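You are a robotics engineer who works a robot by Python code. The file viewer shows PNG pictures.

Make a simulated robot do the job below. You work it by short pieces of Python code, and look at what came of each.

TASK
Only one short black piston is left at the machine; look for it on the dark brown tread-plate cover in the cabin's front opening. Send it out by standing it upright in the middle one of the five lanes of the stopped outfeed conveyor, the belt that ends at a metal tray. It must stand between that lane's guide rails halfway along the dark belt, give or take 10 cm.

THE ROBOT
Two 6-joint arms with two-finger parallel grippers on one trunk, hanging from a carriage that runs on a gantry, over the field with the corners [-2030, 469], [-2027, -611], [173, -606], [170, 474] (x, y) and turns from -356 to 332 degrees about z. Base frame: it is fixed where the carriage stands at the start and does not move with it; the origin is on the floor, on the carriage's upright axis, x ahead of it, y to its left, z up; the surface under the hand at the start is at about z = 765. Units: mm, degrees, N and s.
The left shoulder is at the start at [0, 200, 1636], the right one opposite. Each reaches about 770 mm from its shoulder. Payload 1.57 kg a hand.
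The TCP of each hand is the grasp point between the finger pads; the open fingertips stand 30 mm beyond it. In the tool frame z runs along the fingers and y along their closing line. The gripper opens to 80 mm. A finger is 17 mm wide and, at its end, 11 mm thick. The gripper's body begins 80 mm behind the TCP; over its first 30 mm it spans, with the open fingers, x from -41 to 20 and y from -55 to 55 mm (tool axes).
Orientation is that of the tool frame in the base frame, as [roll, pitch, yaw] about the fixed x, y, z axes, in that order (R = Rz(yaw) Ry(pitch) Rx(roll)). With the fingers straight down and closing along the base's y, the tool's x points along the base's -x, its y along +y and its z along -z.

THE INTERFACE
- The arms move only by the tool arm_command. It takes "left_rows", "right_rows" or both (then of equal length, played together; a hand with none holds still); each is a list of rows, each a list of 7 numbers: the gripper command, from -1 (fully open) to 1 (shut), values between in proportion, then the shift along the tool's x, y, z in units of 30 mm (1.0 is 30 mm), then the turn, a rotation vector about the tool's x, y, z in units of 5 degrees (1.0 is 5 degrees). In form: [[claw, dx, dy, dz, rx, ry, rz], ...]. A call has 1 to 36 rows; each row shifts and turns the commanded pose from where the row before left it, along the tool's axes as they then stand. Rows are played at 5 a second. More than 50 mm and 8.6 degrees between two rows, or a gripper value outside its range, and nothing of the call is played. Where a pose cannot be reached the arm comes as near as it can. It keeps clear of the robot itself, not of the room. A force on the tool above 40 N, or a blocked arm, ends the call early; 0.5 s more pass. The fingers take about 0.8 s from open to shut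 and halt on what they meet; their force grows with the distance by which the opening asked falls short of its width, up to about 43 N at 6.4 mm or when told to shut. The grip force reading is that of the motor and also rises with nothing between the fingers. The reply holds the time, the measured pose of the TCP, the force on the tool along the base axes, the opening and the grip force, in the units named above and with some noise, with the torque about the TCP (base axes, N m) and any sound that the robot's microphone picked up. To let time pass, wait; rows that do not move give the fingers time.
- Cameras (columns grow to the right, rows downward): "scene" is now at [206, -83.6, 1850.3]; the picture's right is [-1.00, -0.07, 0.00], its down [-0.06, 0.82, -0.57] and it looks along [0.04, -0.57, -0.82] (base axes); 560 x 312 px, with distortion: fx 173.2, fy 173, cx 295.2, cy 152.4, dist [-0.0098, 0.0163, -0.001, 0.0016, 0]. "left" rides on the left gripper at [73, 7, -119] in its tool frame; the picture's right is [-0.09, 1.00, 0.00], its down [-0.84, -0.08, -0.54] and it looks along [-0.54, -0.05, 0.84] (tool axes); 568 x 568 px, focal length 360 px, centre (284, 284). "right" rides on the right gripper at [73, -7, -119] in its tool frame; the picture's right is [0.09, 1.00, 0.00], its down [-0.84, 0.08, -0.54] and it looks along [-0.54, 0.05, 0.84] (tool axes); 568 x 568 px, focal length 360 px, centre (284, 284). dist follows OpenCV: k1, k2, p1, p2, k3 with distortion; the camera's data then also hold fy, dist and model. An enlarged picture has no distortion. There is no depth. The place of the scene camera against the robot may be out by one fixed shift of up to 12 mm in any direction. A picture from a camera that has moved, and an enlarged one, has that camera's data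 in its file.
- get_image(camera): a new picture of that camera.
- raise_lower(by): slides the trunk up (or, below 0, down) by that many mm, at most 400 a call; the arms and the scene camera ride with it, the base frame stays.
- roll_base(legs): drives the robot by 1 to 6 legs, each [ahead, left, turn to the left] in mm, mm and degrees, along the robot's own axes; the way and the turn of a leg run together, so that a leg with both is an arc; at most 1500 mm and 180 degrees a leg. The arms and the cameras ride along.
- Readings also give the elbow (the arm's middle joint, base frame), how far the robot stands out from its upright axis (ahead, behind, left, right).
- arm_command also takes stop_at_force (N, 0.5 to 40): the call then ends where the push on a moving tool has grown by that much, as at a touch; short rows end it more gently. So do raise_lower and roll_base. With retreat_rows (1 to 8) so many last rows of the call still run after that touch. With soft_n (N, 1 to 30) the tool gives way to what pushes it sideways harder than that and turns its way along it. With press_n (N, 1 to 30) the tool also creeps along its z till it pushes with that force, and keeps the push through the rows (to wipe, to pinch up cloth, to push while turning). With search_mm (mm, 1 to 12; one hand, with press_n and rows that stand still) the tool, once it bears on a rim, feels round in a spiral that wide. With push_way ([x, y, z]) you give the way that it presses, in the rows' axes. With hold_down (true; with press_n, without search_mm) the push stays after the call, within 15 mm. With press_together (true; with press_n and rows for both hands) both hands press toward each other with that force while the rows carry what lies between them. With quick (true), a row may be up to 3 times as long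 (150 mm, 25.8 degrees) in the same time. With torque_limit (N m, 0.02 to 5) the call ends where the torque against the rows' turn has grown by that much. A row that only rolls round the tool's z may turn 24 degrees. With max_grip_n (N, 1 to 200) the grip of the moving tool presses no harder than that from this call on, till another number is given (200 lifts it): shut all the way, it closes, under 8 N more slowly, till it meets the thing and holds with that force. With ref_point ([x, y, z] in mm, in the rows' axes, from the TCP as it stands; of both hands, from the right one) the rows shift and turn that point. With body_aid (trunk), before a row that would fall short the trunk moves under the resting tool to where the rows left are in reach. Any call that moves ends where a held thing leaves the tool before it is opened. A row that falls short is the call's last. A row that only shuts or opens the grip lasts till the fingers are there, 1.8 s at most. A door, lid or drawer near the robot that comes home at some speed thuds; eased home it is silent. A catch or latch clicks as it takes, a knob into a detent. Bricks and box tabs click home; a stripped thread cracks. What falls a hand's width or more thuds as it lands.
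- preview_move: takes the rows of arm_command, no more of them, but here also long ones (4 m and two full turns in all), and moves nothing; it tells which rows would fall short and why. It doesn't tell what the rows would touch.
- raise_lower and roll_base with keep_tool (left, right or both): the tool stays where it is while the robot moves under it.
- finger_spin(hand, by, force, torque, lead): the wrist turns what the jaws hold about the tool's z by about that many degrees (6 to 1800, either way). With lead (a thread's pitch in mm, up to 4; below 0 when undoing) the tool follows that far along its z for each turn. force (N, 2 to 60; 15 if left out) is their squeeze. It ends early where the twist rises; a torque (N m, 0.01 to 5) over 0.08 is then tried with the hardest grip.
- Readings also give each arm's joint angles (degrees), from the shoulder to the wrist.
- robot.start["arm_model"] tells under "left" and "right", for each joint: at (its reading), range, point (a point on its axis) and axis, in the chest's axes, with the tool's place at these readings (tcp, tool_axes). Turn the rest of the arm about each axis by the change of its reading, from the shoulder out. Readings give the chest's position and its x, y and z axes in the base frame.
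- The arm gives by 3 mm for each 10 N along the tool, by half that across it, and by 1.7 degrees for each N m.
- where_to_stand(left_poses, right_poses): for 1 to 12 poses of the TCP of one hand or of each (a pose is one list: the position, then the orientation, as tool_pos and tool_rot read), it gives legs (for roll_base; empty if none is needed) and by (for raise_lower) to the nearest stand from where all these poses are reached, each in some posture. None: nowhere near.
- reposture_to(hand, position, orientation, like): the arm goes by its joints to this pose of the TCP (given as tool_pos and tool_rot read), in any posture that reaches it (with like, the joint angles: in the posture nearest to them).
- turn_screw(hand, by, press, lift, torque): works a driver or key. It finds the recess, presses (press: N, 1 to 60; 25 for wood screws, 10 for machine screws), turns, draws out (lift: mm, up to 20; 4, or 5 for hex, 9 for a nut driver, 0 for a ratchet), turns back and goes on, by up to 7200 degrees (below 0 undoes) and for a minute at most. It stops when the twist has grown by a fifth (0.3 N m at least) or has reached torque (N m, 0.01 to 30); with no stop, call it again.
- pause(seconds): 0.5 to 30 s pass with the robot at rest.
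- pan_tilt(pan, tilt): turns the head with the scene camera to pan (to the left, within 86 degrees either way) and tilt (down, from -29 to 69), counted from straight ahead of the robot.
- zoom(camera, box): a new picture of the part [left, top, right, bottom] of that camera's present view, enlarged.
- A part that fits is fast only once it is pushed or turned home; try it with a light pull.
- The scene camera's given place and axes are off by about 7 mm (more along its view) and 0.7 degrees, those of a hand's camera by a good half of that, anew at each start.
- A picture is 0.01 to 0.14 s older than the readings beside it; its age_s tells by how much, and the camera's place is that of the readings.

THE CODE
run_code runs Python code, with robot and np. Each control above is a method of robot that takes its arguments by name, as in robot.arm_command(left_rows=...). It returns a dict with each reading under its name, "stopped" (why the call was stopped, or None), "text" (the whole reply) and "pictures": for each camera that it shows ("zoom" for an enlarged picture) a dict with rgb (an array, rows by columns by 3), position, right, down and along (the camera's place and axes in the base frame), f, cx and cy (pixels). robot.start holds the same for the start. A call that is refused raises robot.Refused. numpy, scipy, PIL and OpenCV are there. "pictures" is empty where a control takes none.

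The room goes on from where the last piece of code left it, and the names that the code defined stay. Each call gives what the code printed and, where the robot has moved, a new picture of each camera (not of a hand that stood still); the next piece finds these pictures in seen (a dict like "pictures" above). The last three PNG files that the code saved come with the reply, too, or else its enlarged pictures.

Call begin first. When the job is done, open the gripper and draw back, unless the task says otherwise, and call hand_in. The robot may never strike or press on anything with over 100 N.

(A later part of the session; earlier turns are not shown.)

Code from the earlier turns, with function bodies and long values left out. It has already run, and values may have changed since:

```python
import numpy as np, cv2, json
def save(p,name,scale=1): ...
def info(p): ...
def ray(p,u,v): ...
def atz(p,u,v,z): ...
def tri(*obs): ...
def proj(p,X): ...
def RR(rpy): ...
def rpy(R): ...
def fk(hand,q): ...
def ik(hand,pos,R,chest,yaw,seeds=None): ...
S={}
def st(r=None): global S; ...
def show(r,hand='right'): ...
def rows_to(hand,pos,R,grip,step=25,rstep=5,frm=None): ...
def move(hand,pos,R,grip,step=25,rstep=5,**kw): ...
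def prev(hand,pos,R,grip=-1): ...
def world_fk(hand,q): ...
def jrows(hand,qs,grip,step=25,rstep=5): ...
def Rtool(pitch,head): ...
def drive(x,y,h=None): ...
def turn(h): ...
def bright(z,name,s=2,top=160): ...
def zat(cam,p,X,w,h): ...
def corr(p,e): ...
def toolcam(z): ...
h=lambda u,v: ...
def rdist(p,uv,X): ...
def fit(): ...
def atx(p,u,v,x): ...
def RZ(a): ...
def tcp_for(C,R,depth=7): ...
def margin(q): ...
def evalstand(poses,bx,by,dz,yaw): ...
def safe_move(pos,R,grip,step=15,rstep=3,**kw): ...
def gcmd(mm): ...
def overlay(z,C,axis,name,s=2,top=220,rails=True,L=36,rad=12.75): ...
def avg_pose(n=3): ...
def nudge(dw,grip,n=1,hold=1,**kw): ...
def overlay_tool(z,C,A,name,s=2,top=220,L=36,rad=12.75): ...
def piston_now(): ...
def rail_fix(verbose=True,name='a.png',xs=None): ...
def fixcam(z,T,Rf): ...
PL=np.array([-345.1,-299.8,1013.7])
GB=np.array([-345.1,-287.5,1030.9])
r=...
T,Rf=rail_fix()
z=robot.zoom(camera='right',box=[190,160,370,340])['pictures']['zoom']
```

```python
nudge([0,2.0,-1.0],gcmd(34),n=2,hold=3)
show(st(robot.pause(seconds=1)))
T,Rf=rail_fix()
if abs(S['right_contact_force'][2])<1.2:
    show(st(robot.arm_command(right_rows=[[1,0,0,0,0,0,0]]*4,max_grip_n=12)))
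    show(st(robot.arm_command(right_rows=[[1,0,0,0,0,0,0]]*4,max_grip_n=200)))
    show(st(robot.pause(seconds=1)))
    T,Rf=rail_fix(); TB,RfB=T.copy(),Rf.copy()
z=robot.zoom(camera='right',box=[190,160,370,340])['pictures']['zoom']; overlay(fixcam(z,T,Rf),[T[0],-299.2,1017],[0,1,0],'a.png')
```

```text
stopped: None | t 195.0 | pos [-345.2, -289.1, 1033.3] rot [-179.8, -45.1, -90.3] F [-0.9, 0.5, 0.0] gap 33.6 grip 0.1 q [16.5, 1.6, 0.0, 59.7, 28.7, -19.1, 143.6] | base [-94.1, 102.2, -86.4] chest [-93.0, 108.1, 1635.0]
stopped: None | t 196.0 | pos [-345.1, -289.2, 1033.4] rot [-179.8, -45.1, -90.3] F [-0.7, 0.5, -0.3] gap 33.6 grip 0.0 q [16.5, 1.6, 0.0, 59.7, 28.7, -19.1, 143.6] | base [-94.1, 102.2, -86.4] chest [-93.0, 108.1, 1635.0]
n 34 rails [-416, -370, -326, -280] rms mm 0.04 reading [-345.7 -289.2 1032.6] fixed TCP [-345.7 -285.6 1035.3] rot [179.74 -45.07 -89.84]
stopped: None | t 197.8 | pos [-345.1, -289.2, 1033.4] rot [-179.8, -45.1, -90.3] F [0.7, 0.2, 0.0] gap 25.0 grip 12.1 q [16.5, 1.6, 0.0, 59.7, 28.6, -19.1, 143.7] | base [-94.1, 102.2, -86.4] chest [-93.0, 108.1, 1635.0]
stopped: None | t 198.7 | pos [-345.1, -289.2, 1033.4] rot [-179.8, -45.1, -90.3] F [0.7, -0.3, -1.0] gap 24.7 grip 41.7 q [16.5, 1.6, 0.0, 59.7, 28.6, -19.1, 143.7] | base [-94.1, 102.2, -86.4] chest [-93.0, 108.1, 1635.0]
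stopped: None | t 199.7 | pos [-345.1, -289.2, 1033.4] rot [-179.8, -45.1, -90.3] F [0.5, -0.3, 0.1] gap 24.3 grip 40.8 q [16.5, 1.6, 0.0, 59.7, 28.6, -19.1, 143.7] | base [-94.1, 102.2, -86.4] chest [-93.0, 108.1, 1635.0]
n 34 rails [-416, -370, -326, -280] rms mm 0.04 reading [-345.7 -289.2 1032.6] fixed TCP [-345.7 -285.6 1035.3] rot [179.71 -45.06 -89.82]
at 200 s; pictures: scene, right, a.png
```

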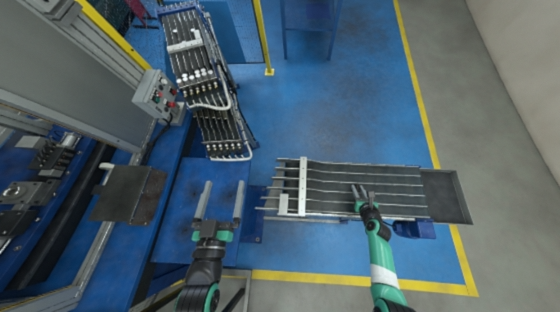

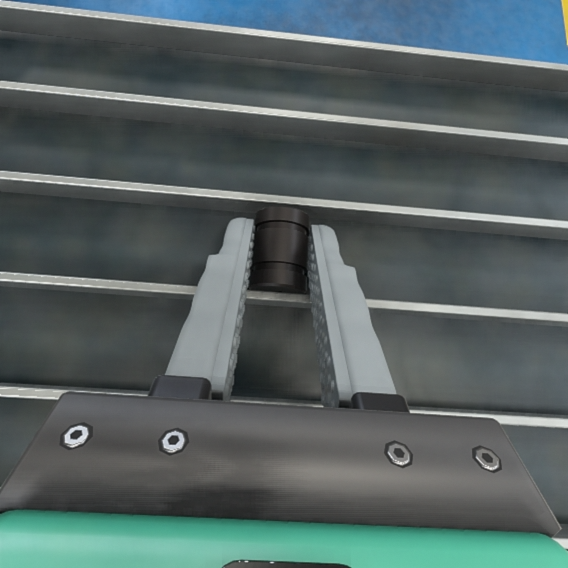

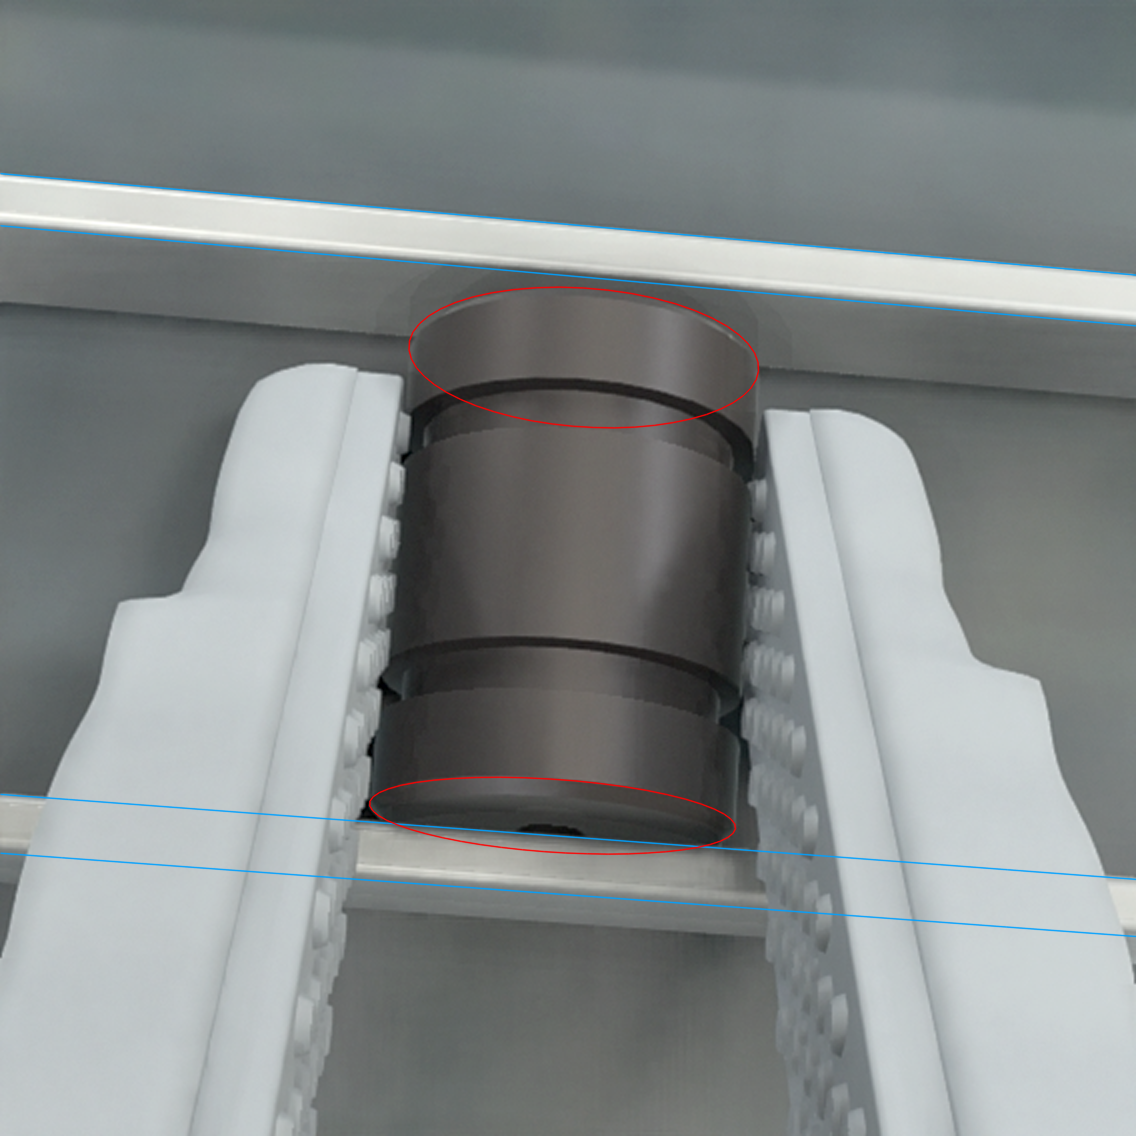

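```python
CTOOL=RfB.T@(np.array([TB[0],-299.0,1017.2])-TB); ATOOL=RfB.T@np.array([0,1.,0]); CTOOL[1]=0; ATOOL[1]=0; print(CTOOL,ATOOL)
r=nudge([0,-1.2,8],1,n=4,hold=0,stop_at_force=8)
if not r['stopped']: r=nudge([0,0,30],1,n=6,hold=2)
BOX2=[190,160,370,340]
zj1=robot.zoom(camera='right',box=BOX2)['pictures']['zoom']; overlay_tool(zj1,CTOOL,ATOOL,'a.png',s=1)
if not r['stopped'] and r['right_finger_gap']>23:
    rows=[[1,0,0,0,0,0,-6/5]]*30
    t=robot.preview_move(right_rows=rows)['text']; print(t)
    if 'every row' in t:
        r=st(robot.arm_command(right_rows=rows+[[1,0,0,0,0,0,0]]*2)); show(r)
zj2=robot.zoom(camera='right',box=BOX2)['pictures']['zoom']; overlay_tool(zj2,CTOOL,ATOOL,'b.png',s=2)
print(piston_now())
T,Rf=rail_fix(); print(T+Rf@CTOOL,Rf@ATOOL)
```

```text
[-3.34183361  0.         22.27705364] [-0.70644619  0.         -0.70779154]
stopped: None | t 201.2 | pos [-345.4, -290.0, 1040.3] rot [-180.0, -44.9, -90.3] F [0.4, 0.3, -2.4] gap 24.3 grip 41.0 q [16.5, 0.7, 0.0, 62.9, 25.6, -21.3, 146.8] | base [-94.1, 102.2, -86.4] chest [-93.0, 108.2, 1635.0]
stopped: None | t 202.8 | pos [-343.8, -290.0, 1069.1] rot [-179.9, -44.9, -90.4] F [0.2, -1.1, -1.5] gap 24.3 grip 40.8 q [16.3, -2.8, 0.0, 75.1, 18.5, -29.3, 154.8] | base [-94.1, 102.2, -86.4] chest [-93.0, 108.2, 1635.0]
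every row is in reach
stopped: None | t 209.5 | pos [-344.1, -290.4, 1069.1] rot [179.9, 44.9, 89.8] F [-0.2, 0.0, -1.2] gap 24.3 grip 40.7 q [16.4, -2.7, 0.0, 75.0, 18.5, -29.4, -25.3] | base [-94.1, 102.2, -86.4] chest [-93.0, 108.2, 1635.0]
(array([-344.12427187, -308.49189426, 1055.67920481]), array([-1.23809555e-03, -7.90499382e-04,  1.00001646e+00]))
n 33 rails [-416, -370, -326, -280, -235] rms mm 0.35 reading [-344.3 -289.5 1068.9] fixed TCP [-344.3 -286.2 1070.2] rot [-179.8    44.85   90.18]
[-344.32151941 -304.28101229 1056.76670915] [ 0.00252531 -0.0016691   1.00004702]
at 210 s; pictures: scene, right, a.png, b.png
```

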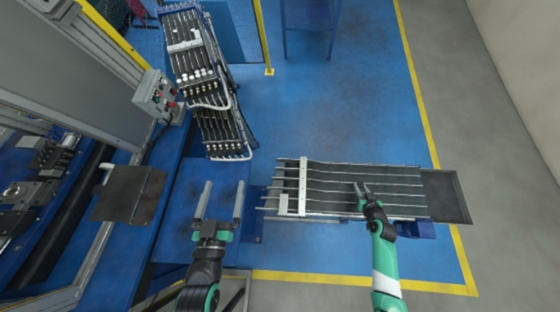

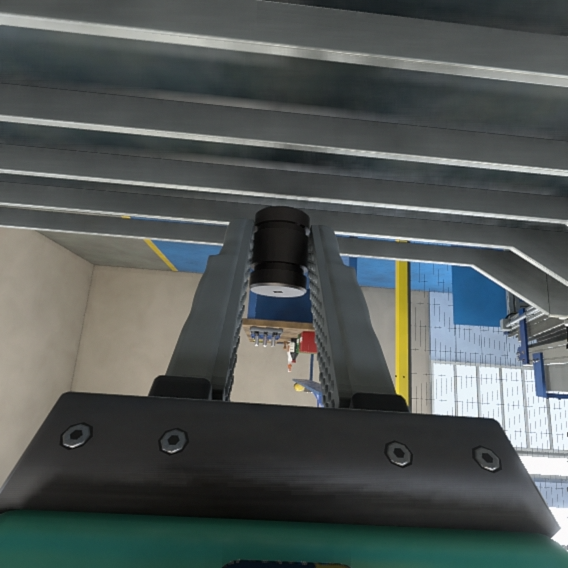

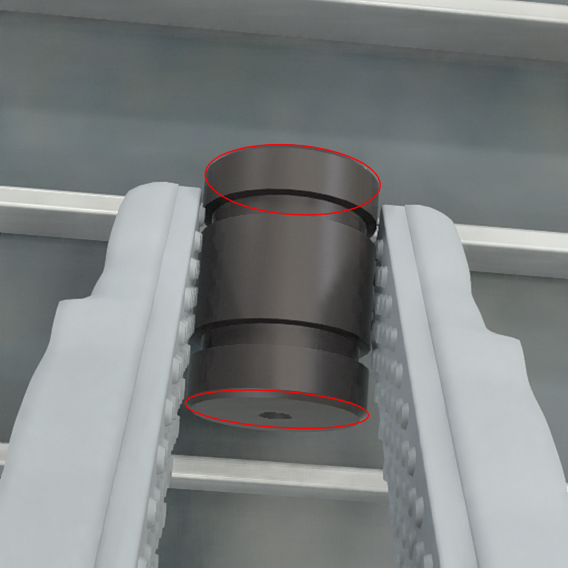

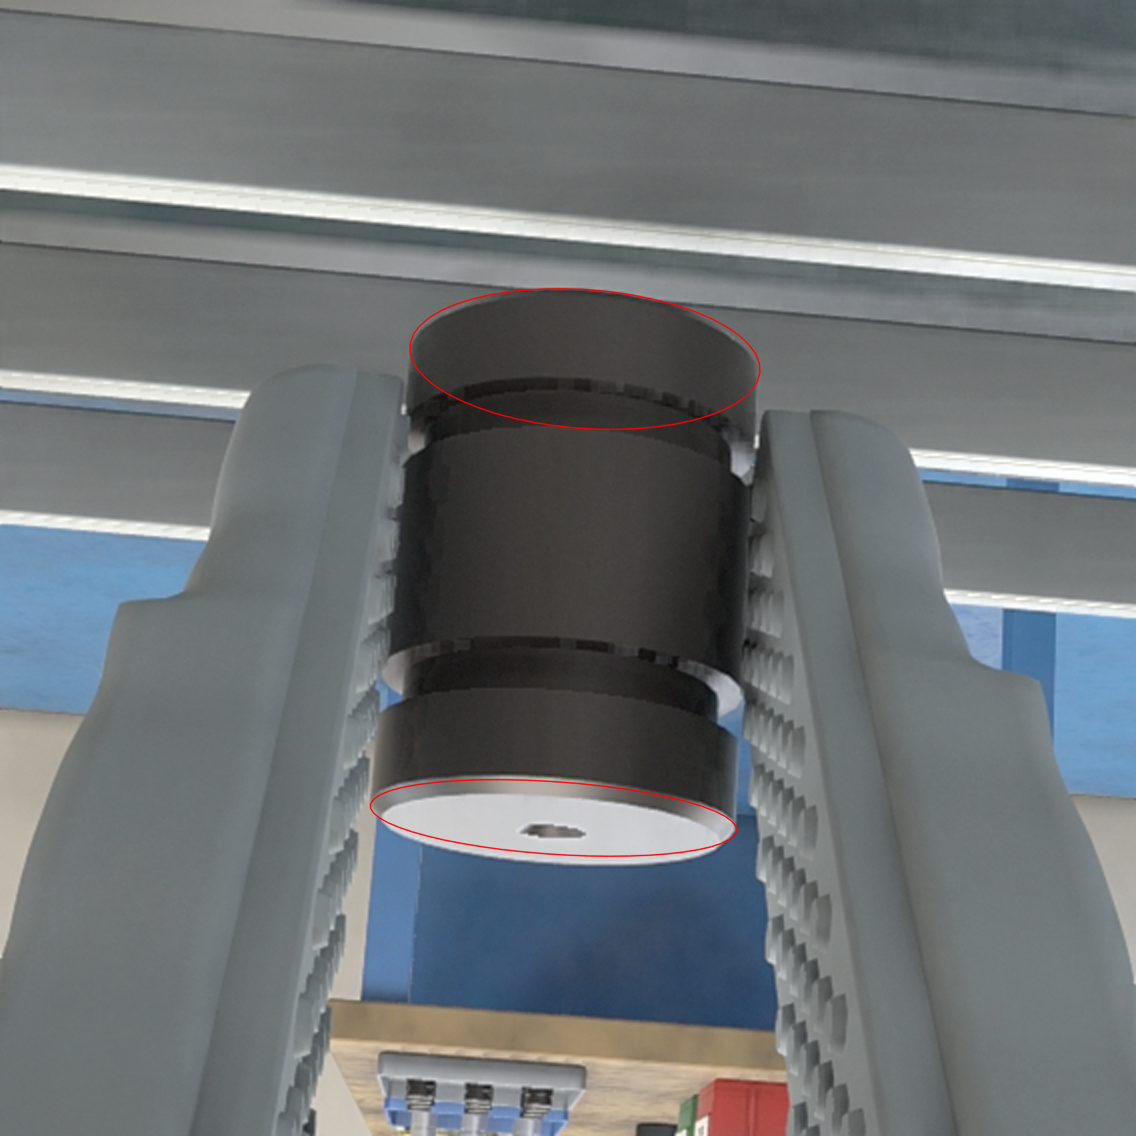

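```python
r=nudge([0,2.0,-26],1,n=10,hold=2,stop_at_force=3)
T,Rf=rail_fix(); print(T+Rf@CTOOL,Rf@ATOOL)
if not r['stopped']:
    r=nudge([0,0,-12],1,n=18,hold=0,stop_at_force=2.5)
    show(st(robot.pause(seconds=1.5))); print(S['right_torque'])
    T,Rf=rail_fix(); print(T+Rf@CTOOL,Rf@ATOOL)
zj3=robot.zoom(camera='right',box=BOX2)['pictures']['zoom']; overlay_tool(zj3,CTOOL,ATOOL,'a.png',s=1)
p=robot.get_image(camera='scene')['pictures']['scene']
z=zat('scene',p,[-345,-300,1020],50,28); bright(z,'b.png',2,220)
```

```text
stopped: None | t 212.1 | pos [-343.5, -287.1, 1043.3] rot [179.9, 45.1, 89.8] F [0.7, 0.0, -2.4] gap 24.3 grip 40.6 q [16.5, -0.2, 0.0, 65.4, 24.1, -22.8, -31.5] | base [-94.1, 102.2, -86.4] chest [-93.0, 108.2, 1635.0]
n 25 rails [-370, -326, -280, -235] rms mm 0.11 reading [-344.9 -287.1 1043.7] fixed TCP [-344.9 -284.3 1045.8] rot [-179.88   44.73   90.09]
[-344.93044011 -302.35416538 1032.34514011] [ 0.00148393 -0.00373476  1.00002247]
stopped: stopped in row 18 (right hand): the force on the tool changed by as much as was asked; the commanded pose now lies on the row's line, as far along as the tool got | t 216.3 | pos [-344.8, -288.2, 1032.0] rot [179.9, 45.1, 89.8] F [0.0, -0.1, -0.1] gap 24.3 grip 41.3 q [16.4, 1.5, 0.0, 59.9, 28.3, -19.2, -36.0] | base [-94.1, 102.2, -86.4] chest [-93.0, 108.1, 1635.0]
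stopped: None | t 217.8 | pos [-345.9, -287.8, 1032.8] rot [179.8, 45.1, 89.8] F [2.6, 0.5, -0.7] gap 24.3 grip 40.9 q [16.7, 1.5, 0.0, 59.8, 28.8, -19.4, -36.6] | base [-94.1, 102.2, -86.4] chest [-92.9, 108.1, 1635.0]
[0.02, -0.04, 0.01]
n 17 rails [-370, -326, -280, -235] rms mm 0.1 reading [-343.9 -286.6 1032.1] fixed TCP [-343.9 -285.5 1033.5] rot [-179.9    44.87   90.02]
[-343.88495985 -303.56069217 1020.04044088] [ 0.00129423 -0.00135234  0.9999703 ]
at 218 s; pictures: scene, right, a.png, b.png
```

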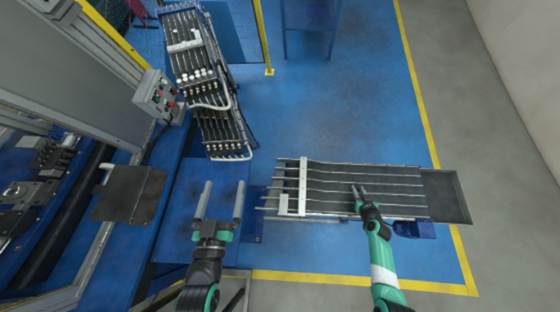

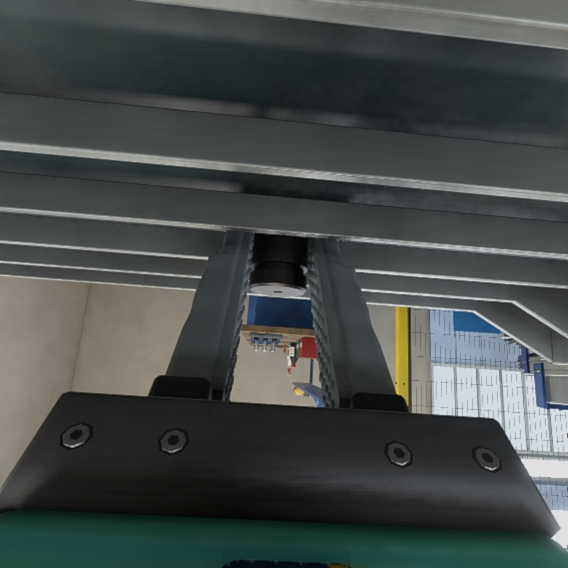

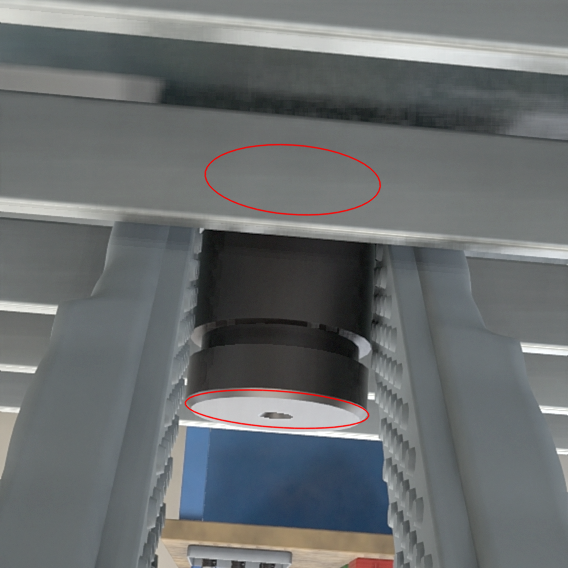

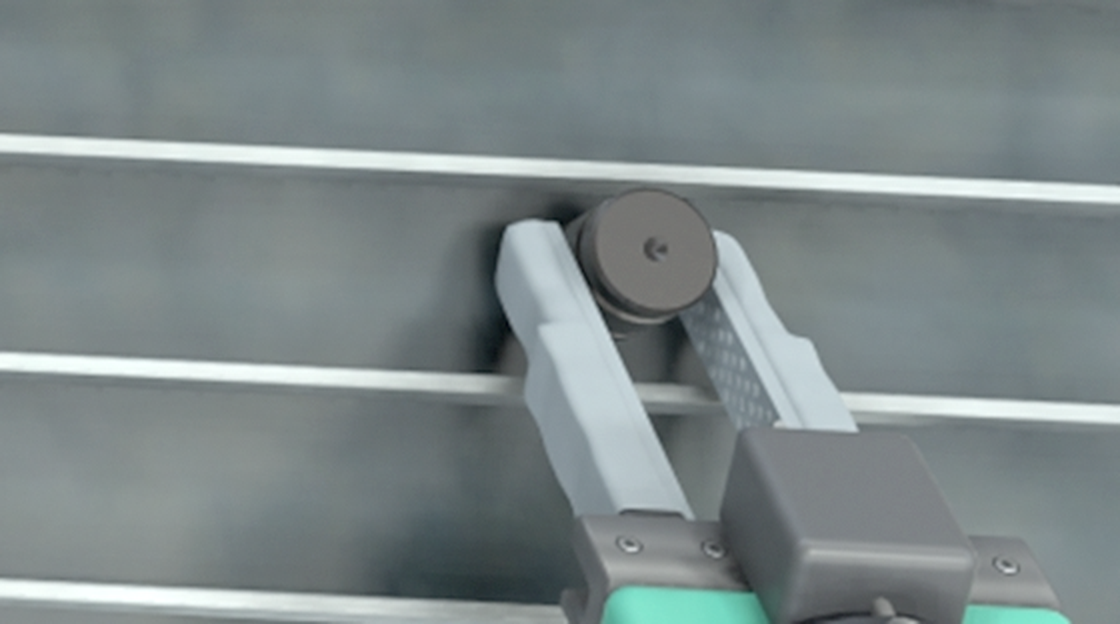

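```python
show(st(robot.arm_command(right_rows=[[1,0,0,0,0,0,0]]*3,max_grip_n=8)))
show(st(robot.arm_command(right_rows=[[gcmd(31),0,0,0,0,0,0]]*3)))
st(robot.pause(seconds=1))
show(st(robot.arm_command(right_rows=[[gcmd(56),0,0,0,0,0,0]]*4)))
show(st(robot.pause(seconds=1)))
p=robot.get_image(camera='scene')['pictures']['scene']
z=zat('scene',p,[-345,-300,1020],50,28); bright(z,'b.png',2,220)
```

```text
stopped: None | t 218.4 | pos [-345.9, -287.8, 1032.8] rot [179.8, 45.1, 89.8] F [0.7, -0.1, 0.3] gap 25.3 grip 11.0 q [16.6, 1.5, 0.0, 59.8, 28.7, -19.4, -36.5] | base [-94.1, 102.2, -86.4] chest [-93.0, 108.1, 1635.0]
stopped: None | t 219.4 | pos [-345.9, -287.9, 1032.7] rot [179.8, 45.1, 89.8] F [0.1, 0.2, -0.1] gap 31.3 grip 0.0 q [16.6, 1.5, 0.0, 59.8, 28.7, -19.3, -36.5] | base [-94.1, 102.2, -86.4] chest [-93.0, 108.1, 1635.0]
stopped: None | t 221.8 | pos [-345.9, -287.8, 1032.7] rot [179.8, 45.1, 89.8] F [0.8, -0.1, -0.7] gap 56.0 grip 0.1 q [16.6, 1.5, 0.0, 59.8, 28.7, -19.3, -36.5] | base [-94.1, 102.2, -86.4] chest [-93.0, 108.1, 1635.0]
stopped: None | t 222.8 | pos [-345.9, -287.8, 1032.7] rot [179.8, 45.1, 89.8] F [-0.9, -0.4, -0.2] gap 56.0 grip 0.0 q [16.6, 1.5, 0.0, 59.8, 28.7, -19.3, -36.5] | base [-94.1, 102.2, -86.4] chest [-93.0, 108.1, 1635.0]
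at 223 s; pictures: scene, right, b.png
```

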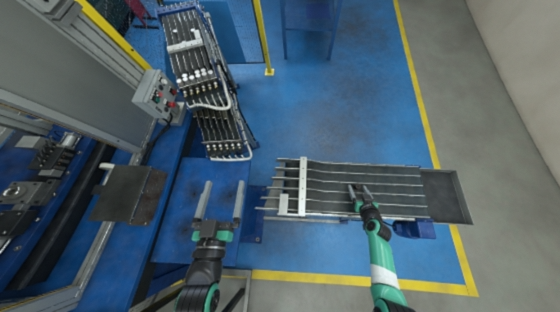

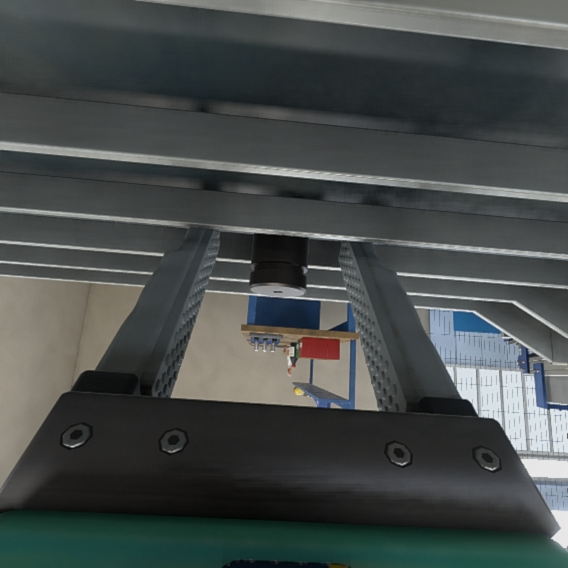

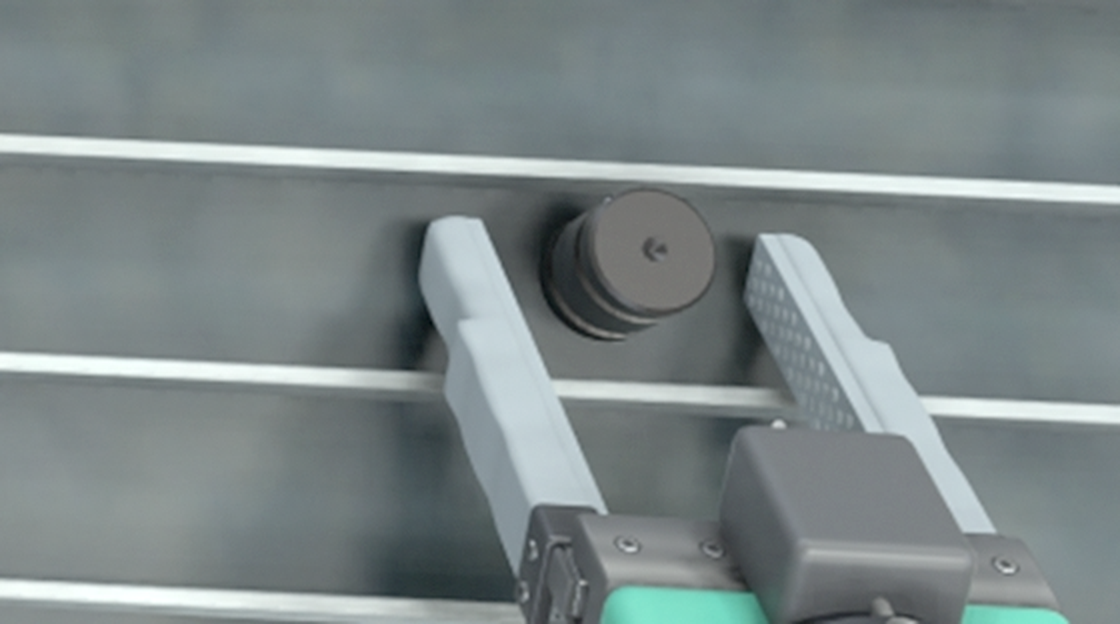

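```python
r=nudge([0,10,60],gcmd(56),n=10,hold=1,stop_at_force=5)
if not r['stopped']:
    r=safe_move([-345,-190,1160],Rtool(46,-90.2),-1,step=15,rstep=3)
    r=drive(-145,200)
st(robot.pause(seconds=3)); show(S); show(S,'left')
p=robot.get_image(camera='scene')['pictures']['scene']
zk1=zat('scene',p,[-400,-300,1005],230,128); save(zk1,'a.png',2)
zk2=zat('scene',p,[-345,-300,1015],90,50); bright(zk2,'b.png',2,220)
q=robot.get_image(camera='right')['pictures']['right']
zk3=zat('right',q,[-345,-302,1020],130,130); overlay(zk3,[-344.8,-303.5,1019.5],[0,0.0001,1],'c.png')
for nm,X in (('start',[-8,-303,1001]),('piston base',[-345,-303,1001]),('end',[-683,-303,1001])): print(nm,proj(zk1,X)*2)
```

```text
stopped: None | t 225.9 | pos [-344.7, -276.4, 1093.1] rot [179.8, 45.1, 89.8] F [-0.2, -0.2, -0.4] gap 56.0 grip 0.1 q [17.3, -6.8, 0.0, 85.3, 16.7, -35.5, -23.4] | base [-94.1, 102.2, -86.4] chest [-93.0, 108.1, 1635.0]
stopped: None | t 228.0 | pos [-347.1, -192.4, 1159.5] rot [179.9, 45.8, 89.6] F [0.5, 0.4, -0.3] gap 79.8 grip 0.0 q [26.4, -24.9, 0.0, 115.7, 21.5, -49.4, -30.6] | base [-94.1, 102.2, -86.4] chest [-93.0, 108.1, 1635.0]
stopped: None | t 229.4 | pos [-397.4, -92.6, 1160.0] rot [179.9, 45.8, 89.6] F [-0.5, 0.1, 0.0] gap 79.8 grip 0.1 q [26.5, -25.0, 0.0, 115.7, 21.6, -49.3, -30.7] | base [-145.0, 209.0, -86.5] chest [-144.4, 208.2, 1637.5]
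stopped: None | t 232.4 | pos [-397.6, -92.3, 1160.1] rot [179.9, 45.8, 89.6] F [-0.6, 0.2, -0.6] gap 79.8 grip 0.1 q [26.5, -25.0, 0.0, 115.7, 21.6, -49.3, -30.7] | base [-145.2, 209.3, -86.5] chest [-144.7, 208.5, 1637.5]
stopped: None | t 232.4 | pos [75.4, -110.6, 1351.7] rot [-179.8, 78.0, 93.4] F [0.2, -0.1, -0.7] gap 79.8 grip 0.0 q [0.5, -30.0, 0.0, 138.3, 0.9, -30.3, -0.8] | base [-145.2, 209.3, -86.5] chest [-144.7, 208.5, 1637.5]
start [181.49313282 288.30314447]
piston base [509.43267611 306.80953916]
end [843.89118552 325.68381434]
at 232 s; pictures: scene, right, left, a.png, b.png, c.png
```

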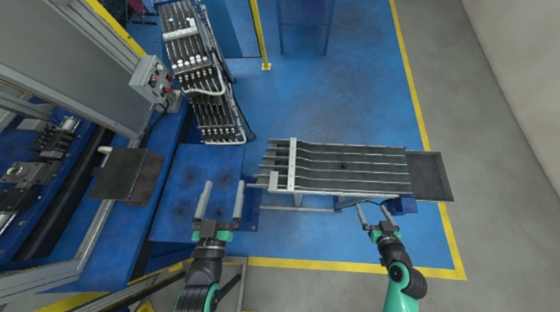

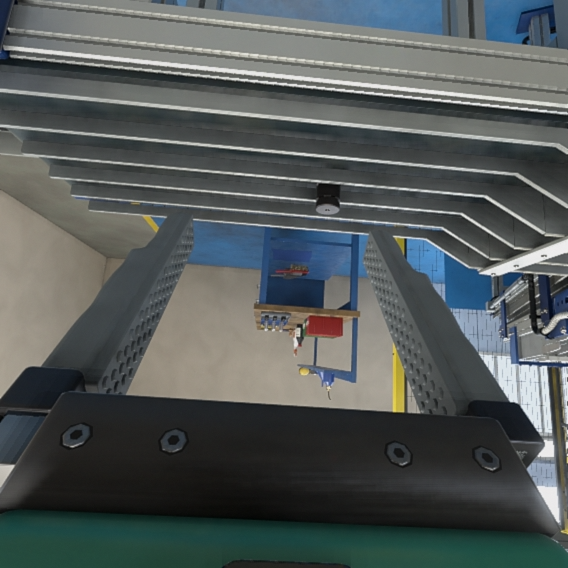

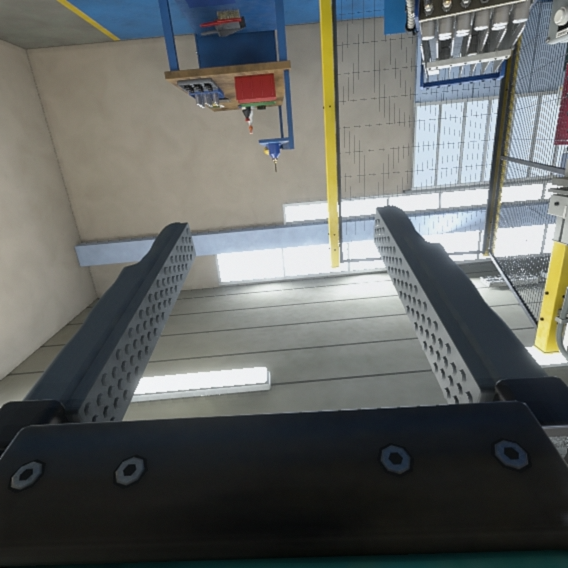

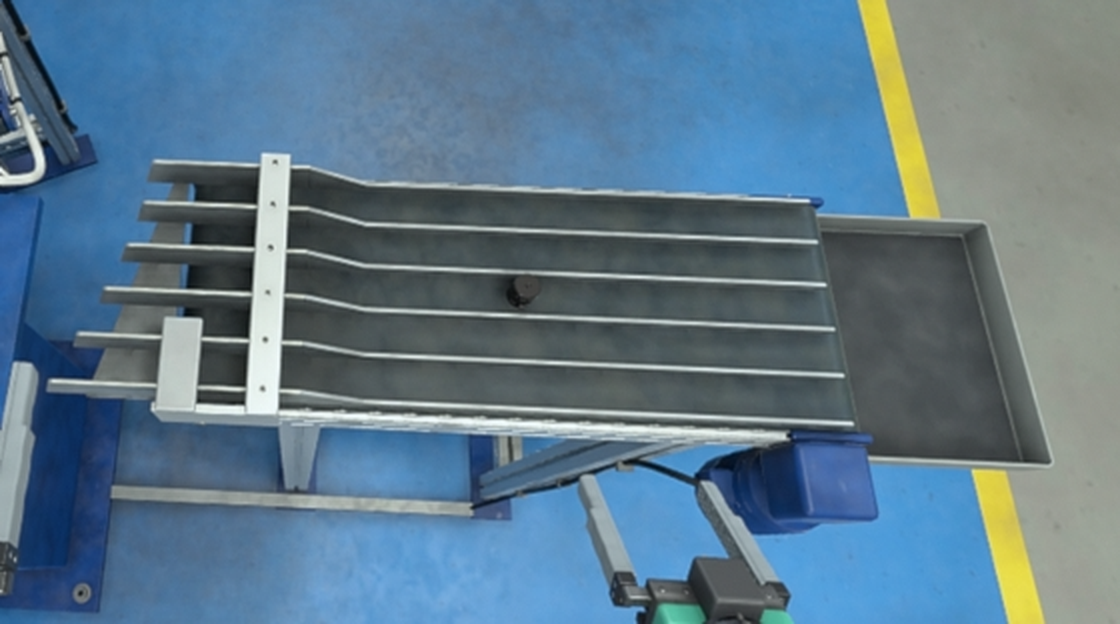

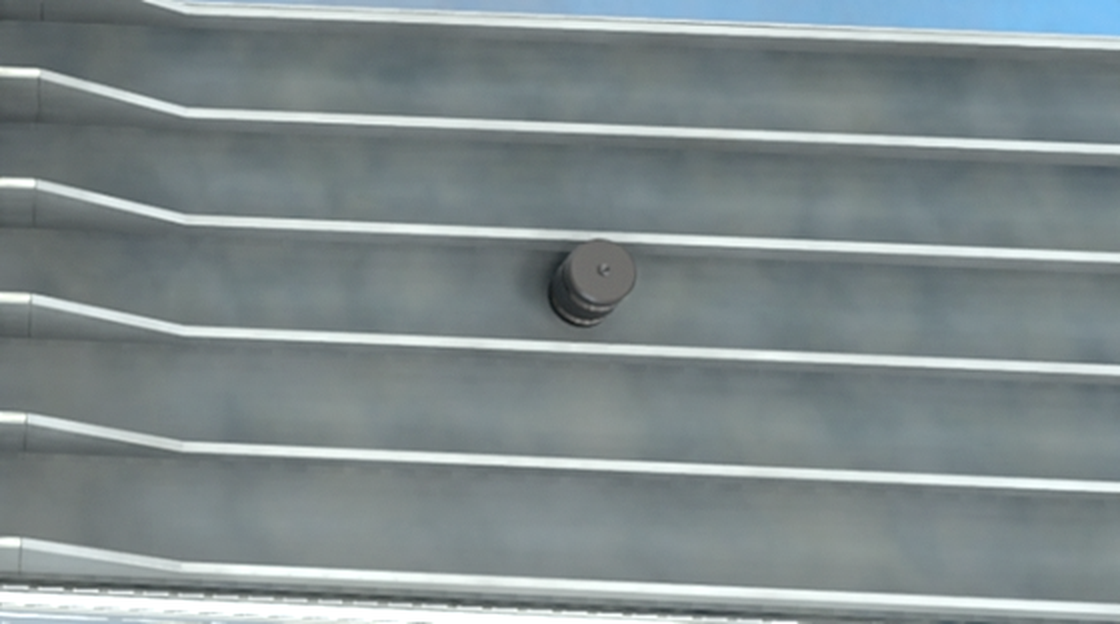

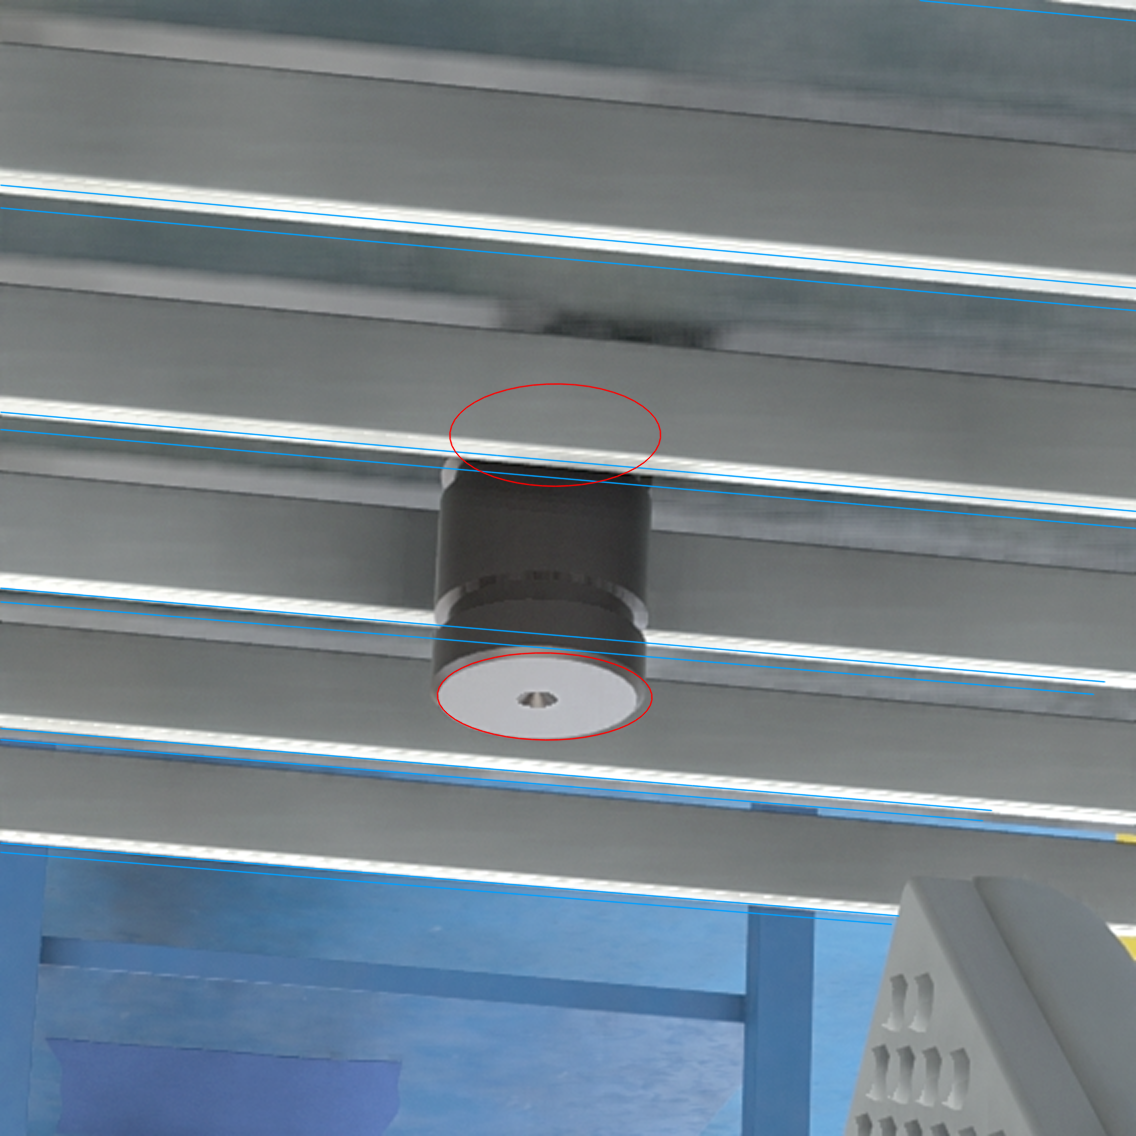

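```python
a=atz(zk1,188/2,279/2,1001); b=atz(zk1,835/2,312/2,1001); c=atz(zk1,520/2,296/2,1001)
print('belt length',np.linalg.norm(a-b),'to start',np.linalg.norm(c-a),'to end',np.linalg.norm(c-b),'off middle',np.linalg.norm(c-(a+b)/2))
```

```text
belt length 662.887736490534 to start 342.6025089054285 to end 320.2852429419031 off middle 11.158861050220475
at 232 s; pictures: none, as the robot has not moved
```

Request:
hand_in()

```text
Handed in.
```

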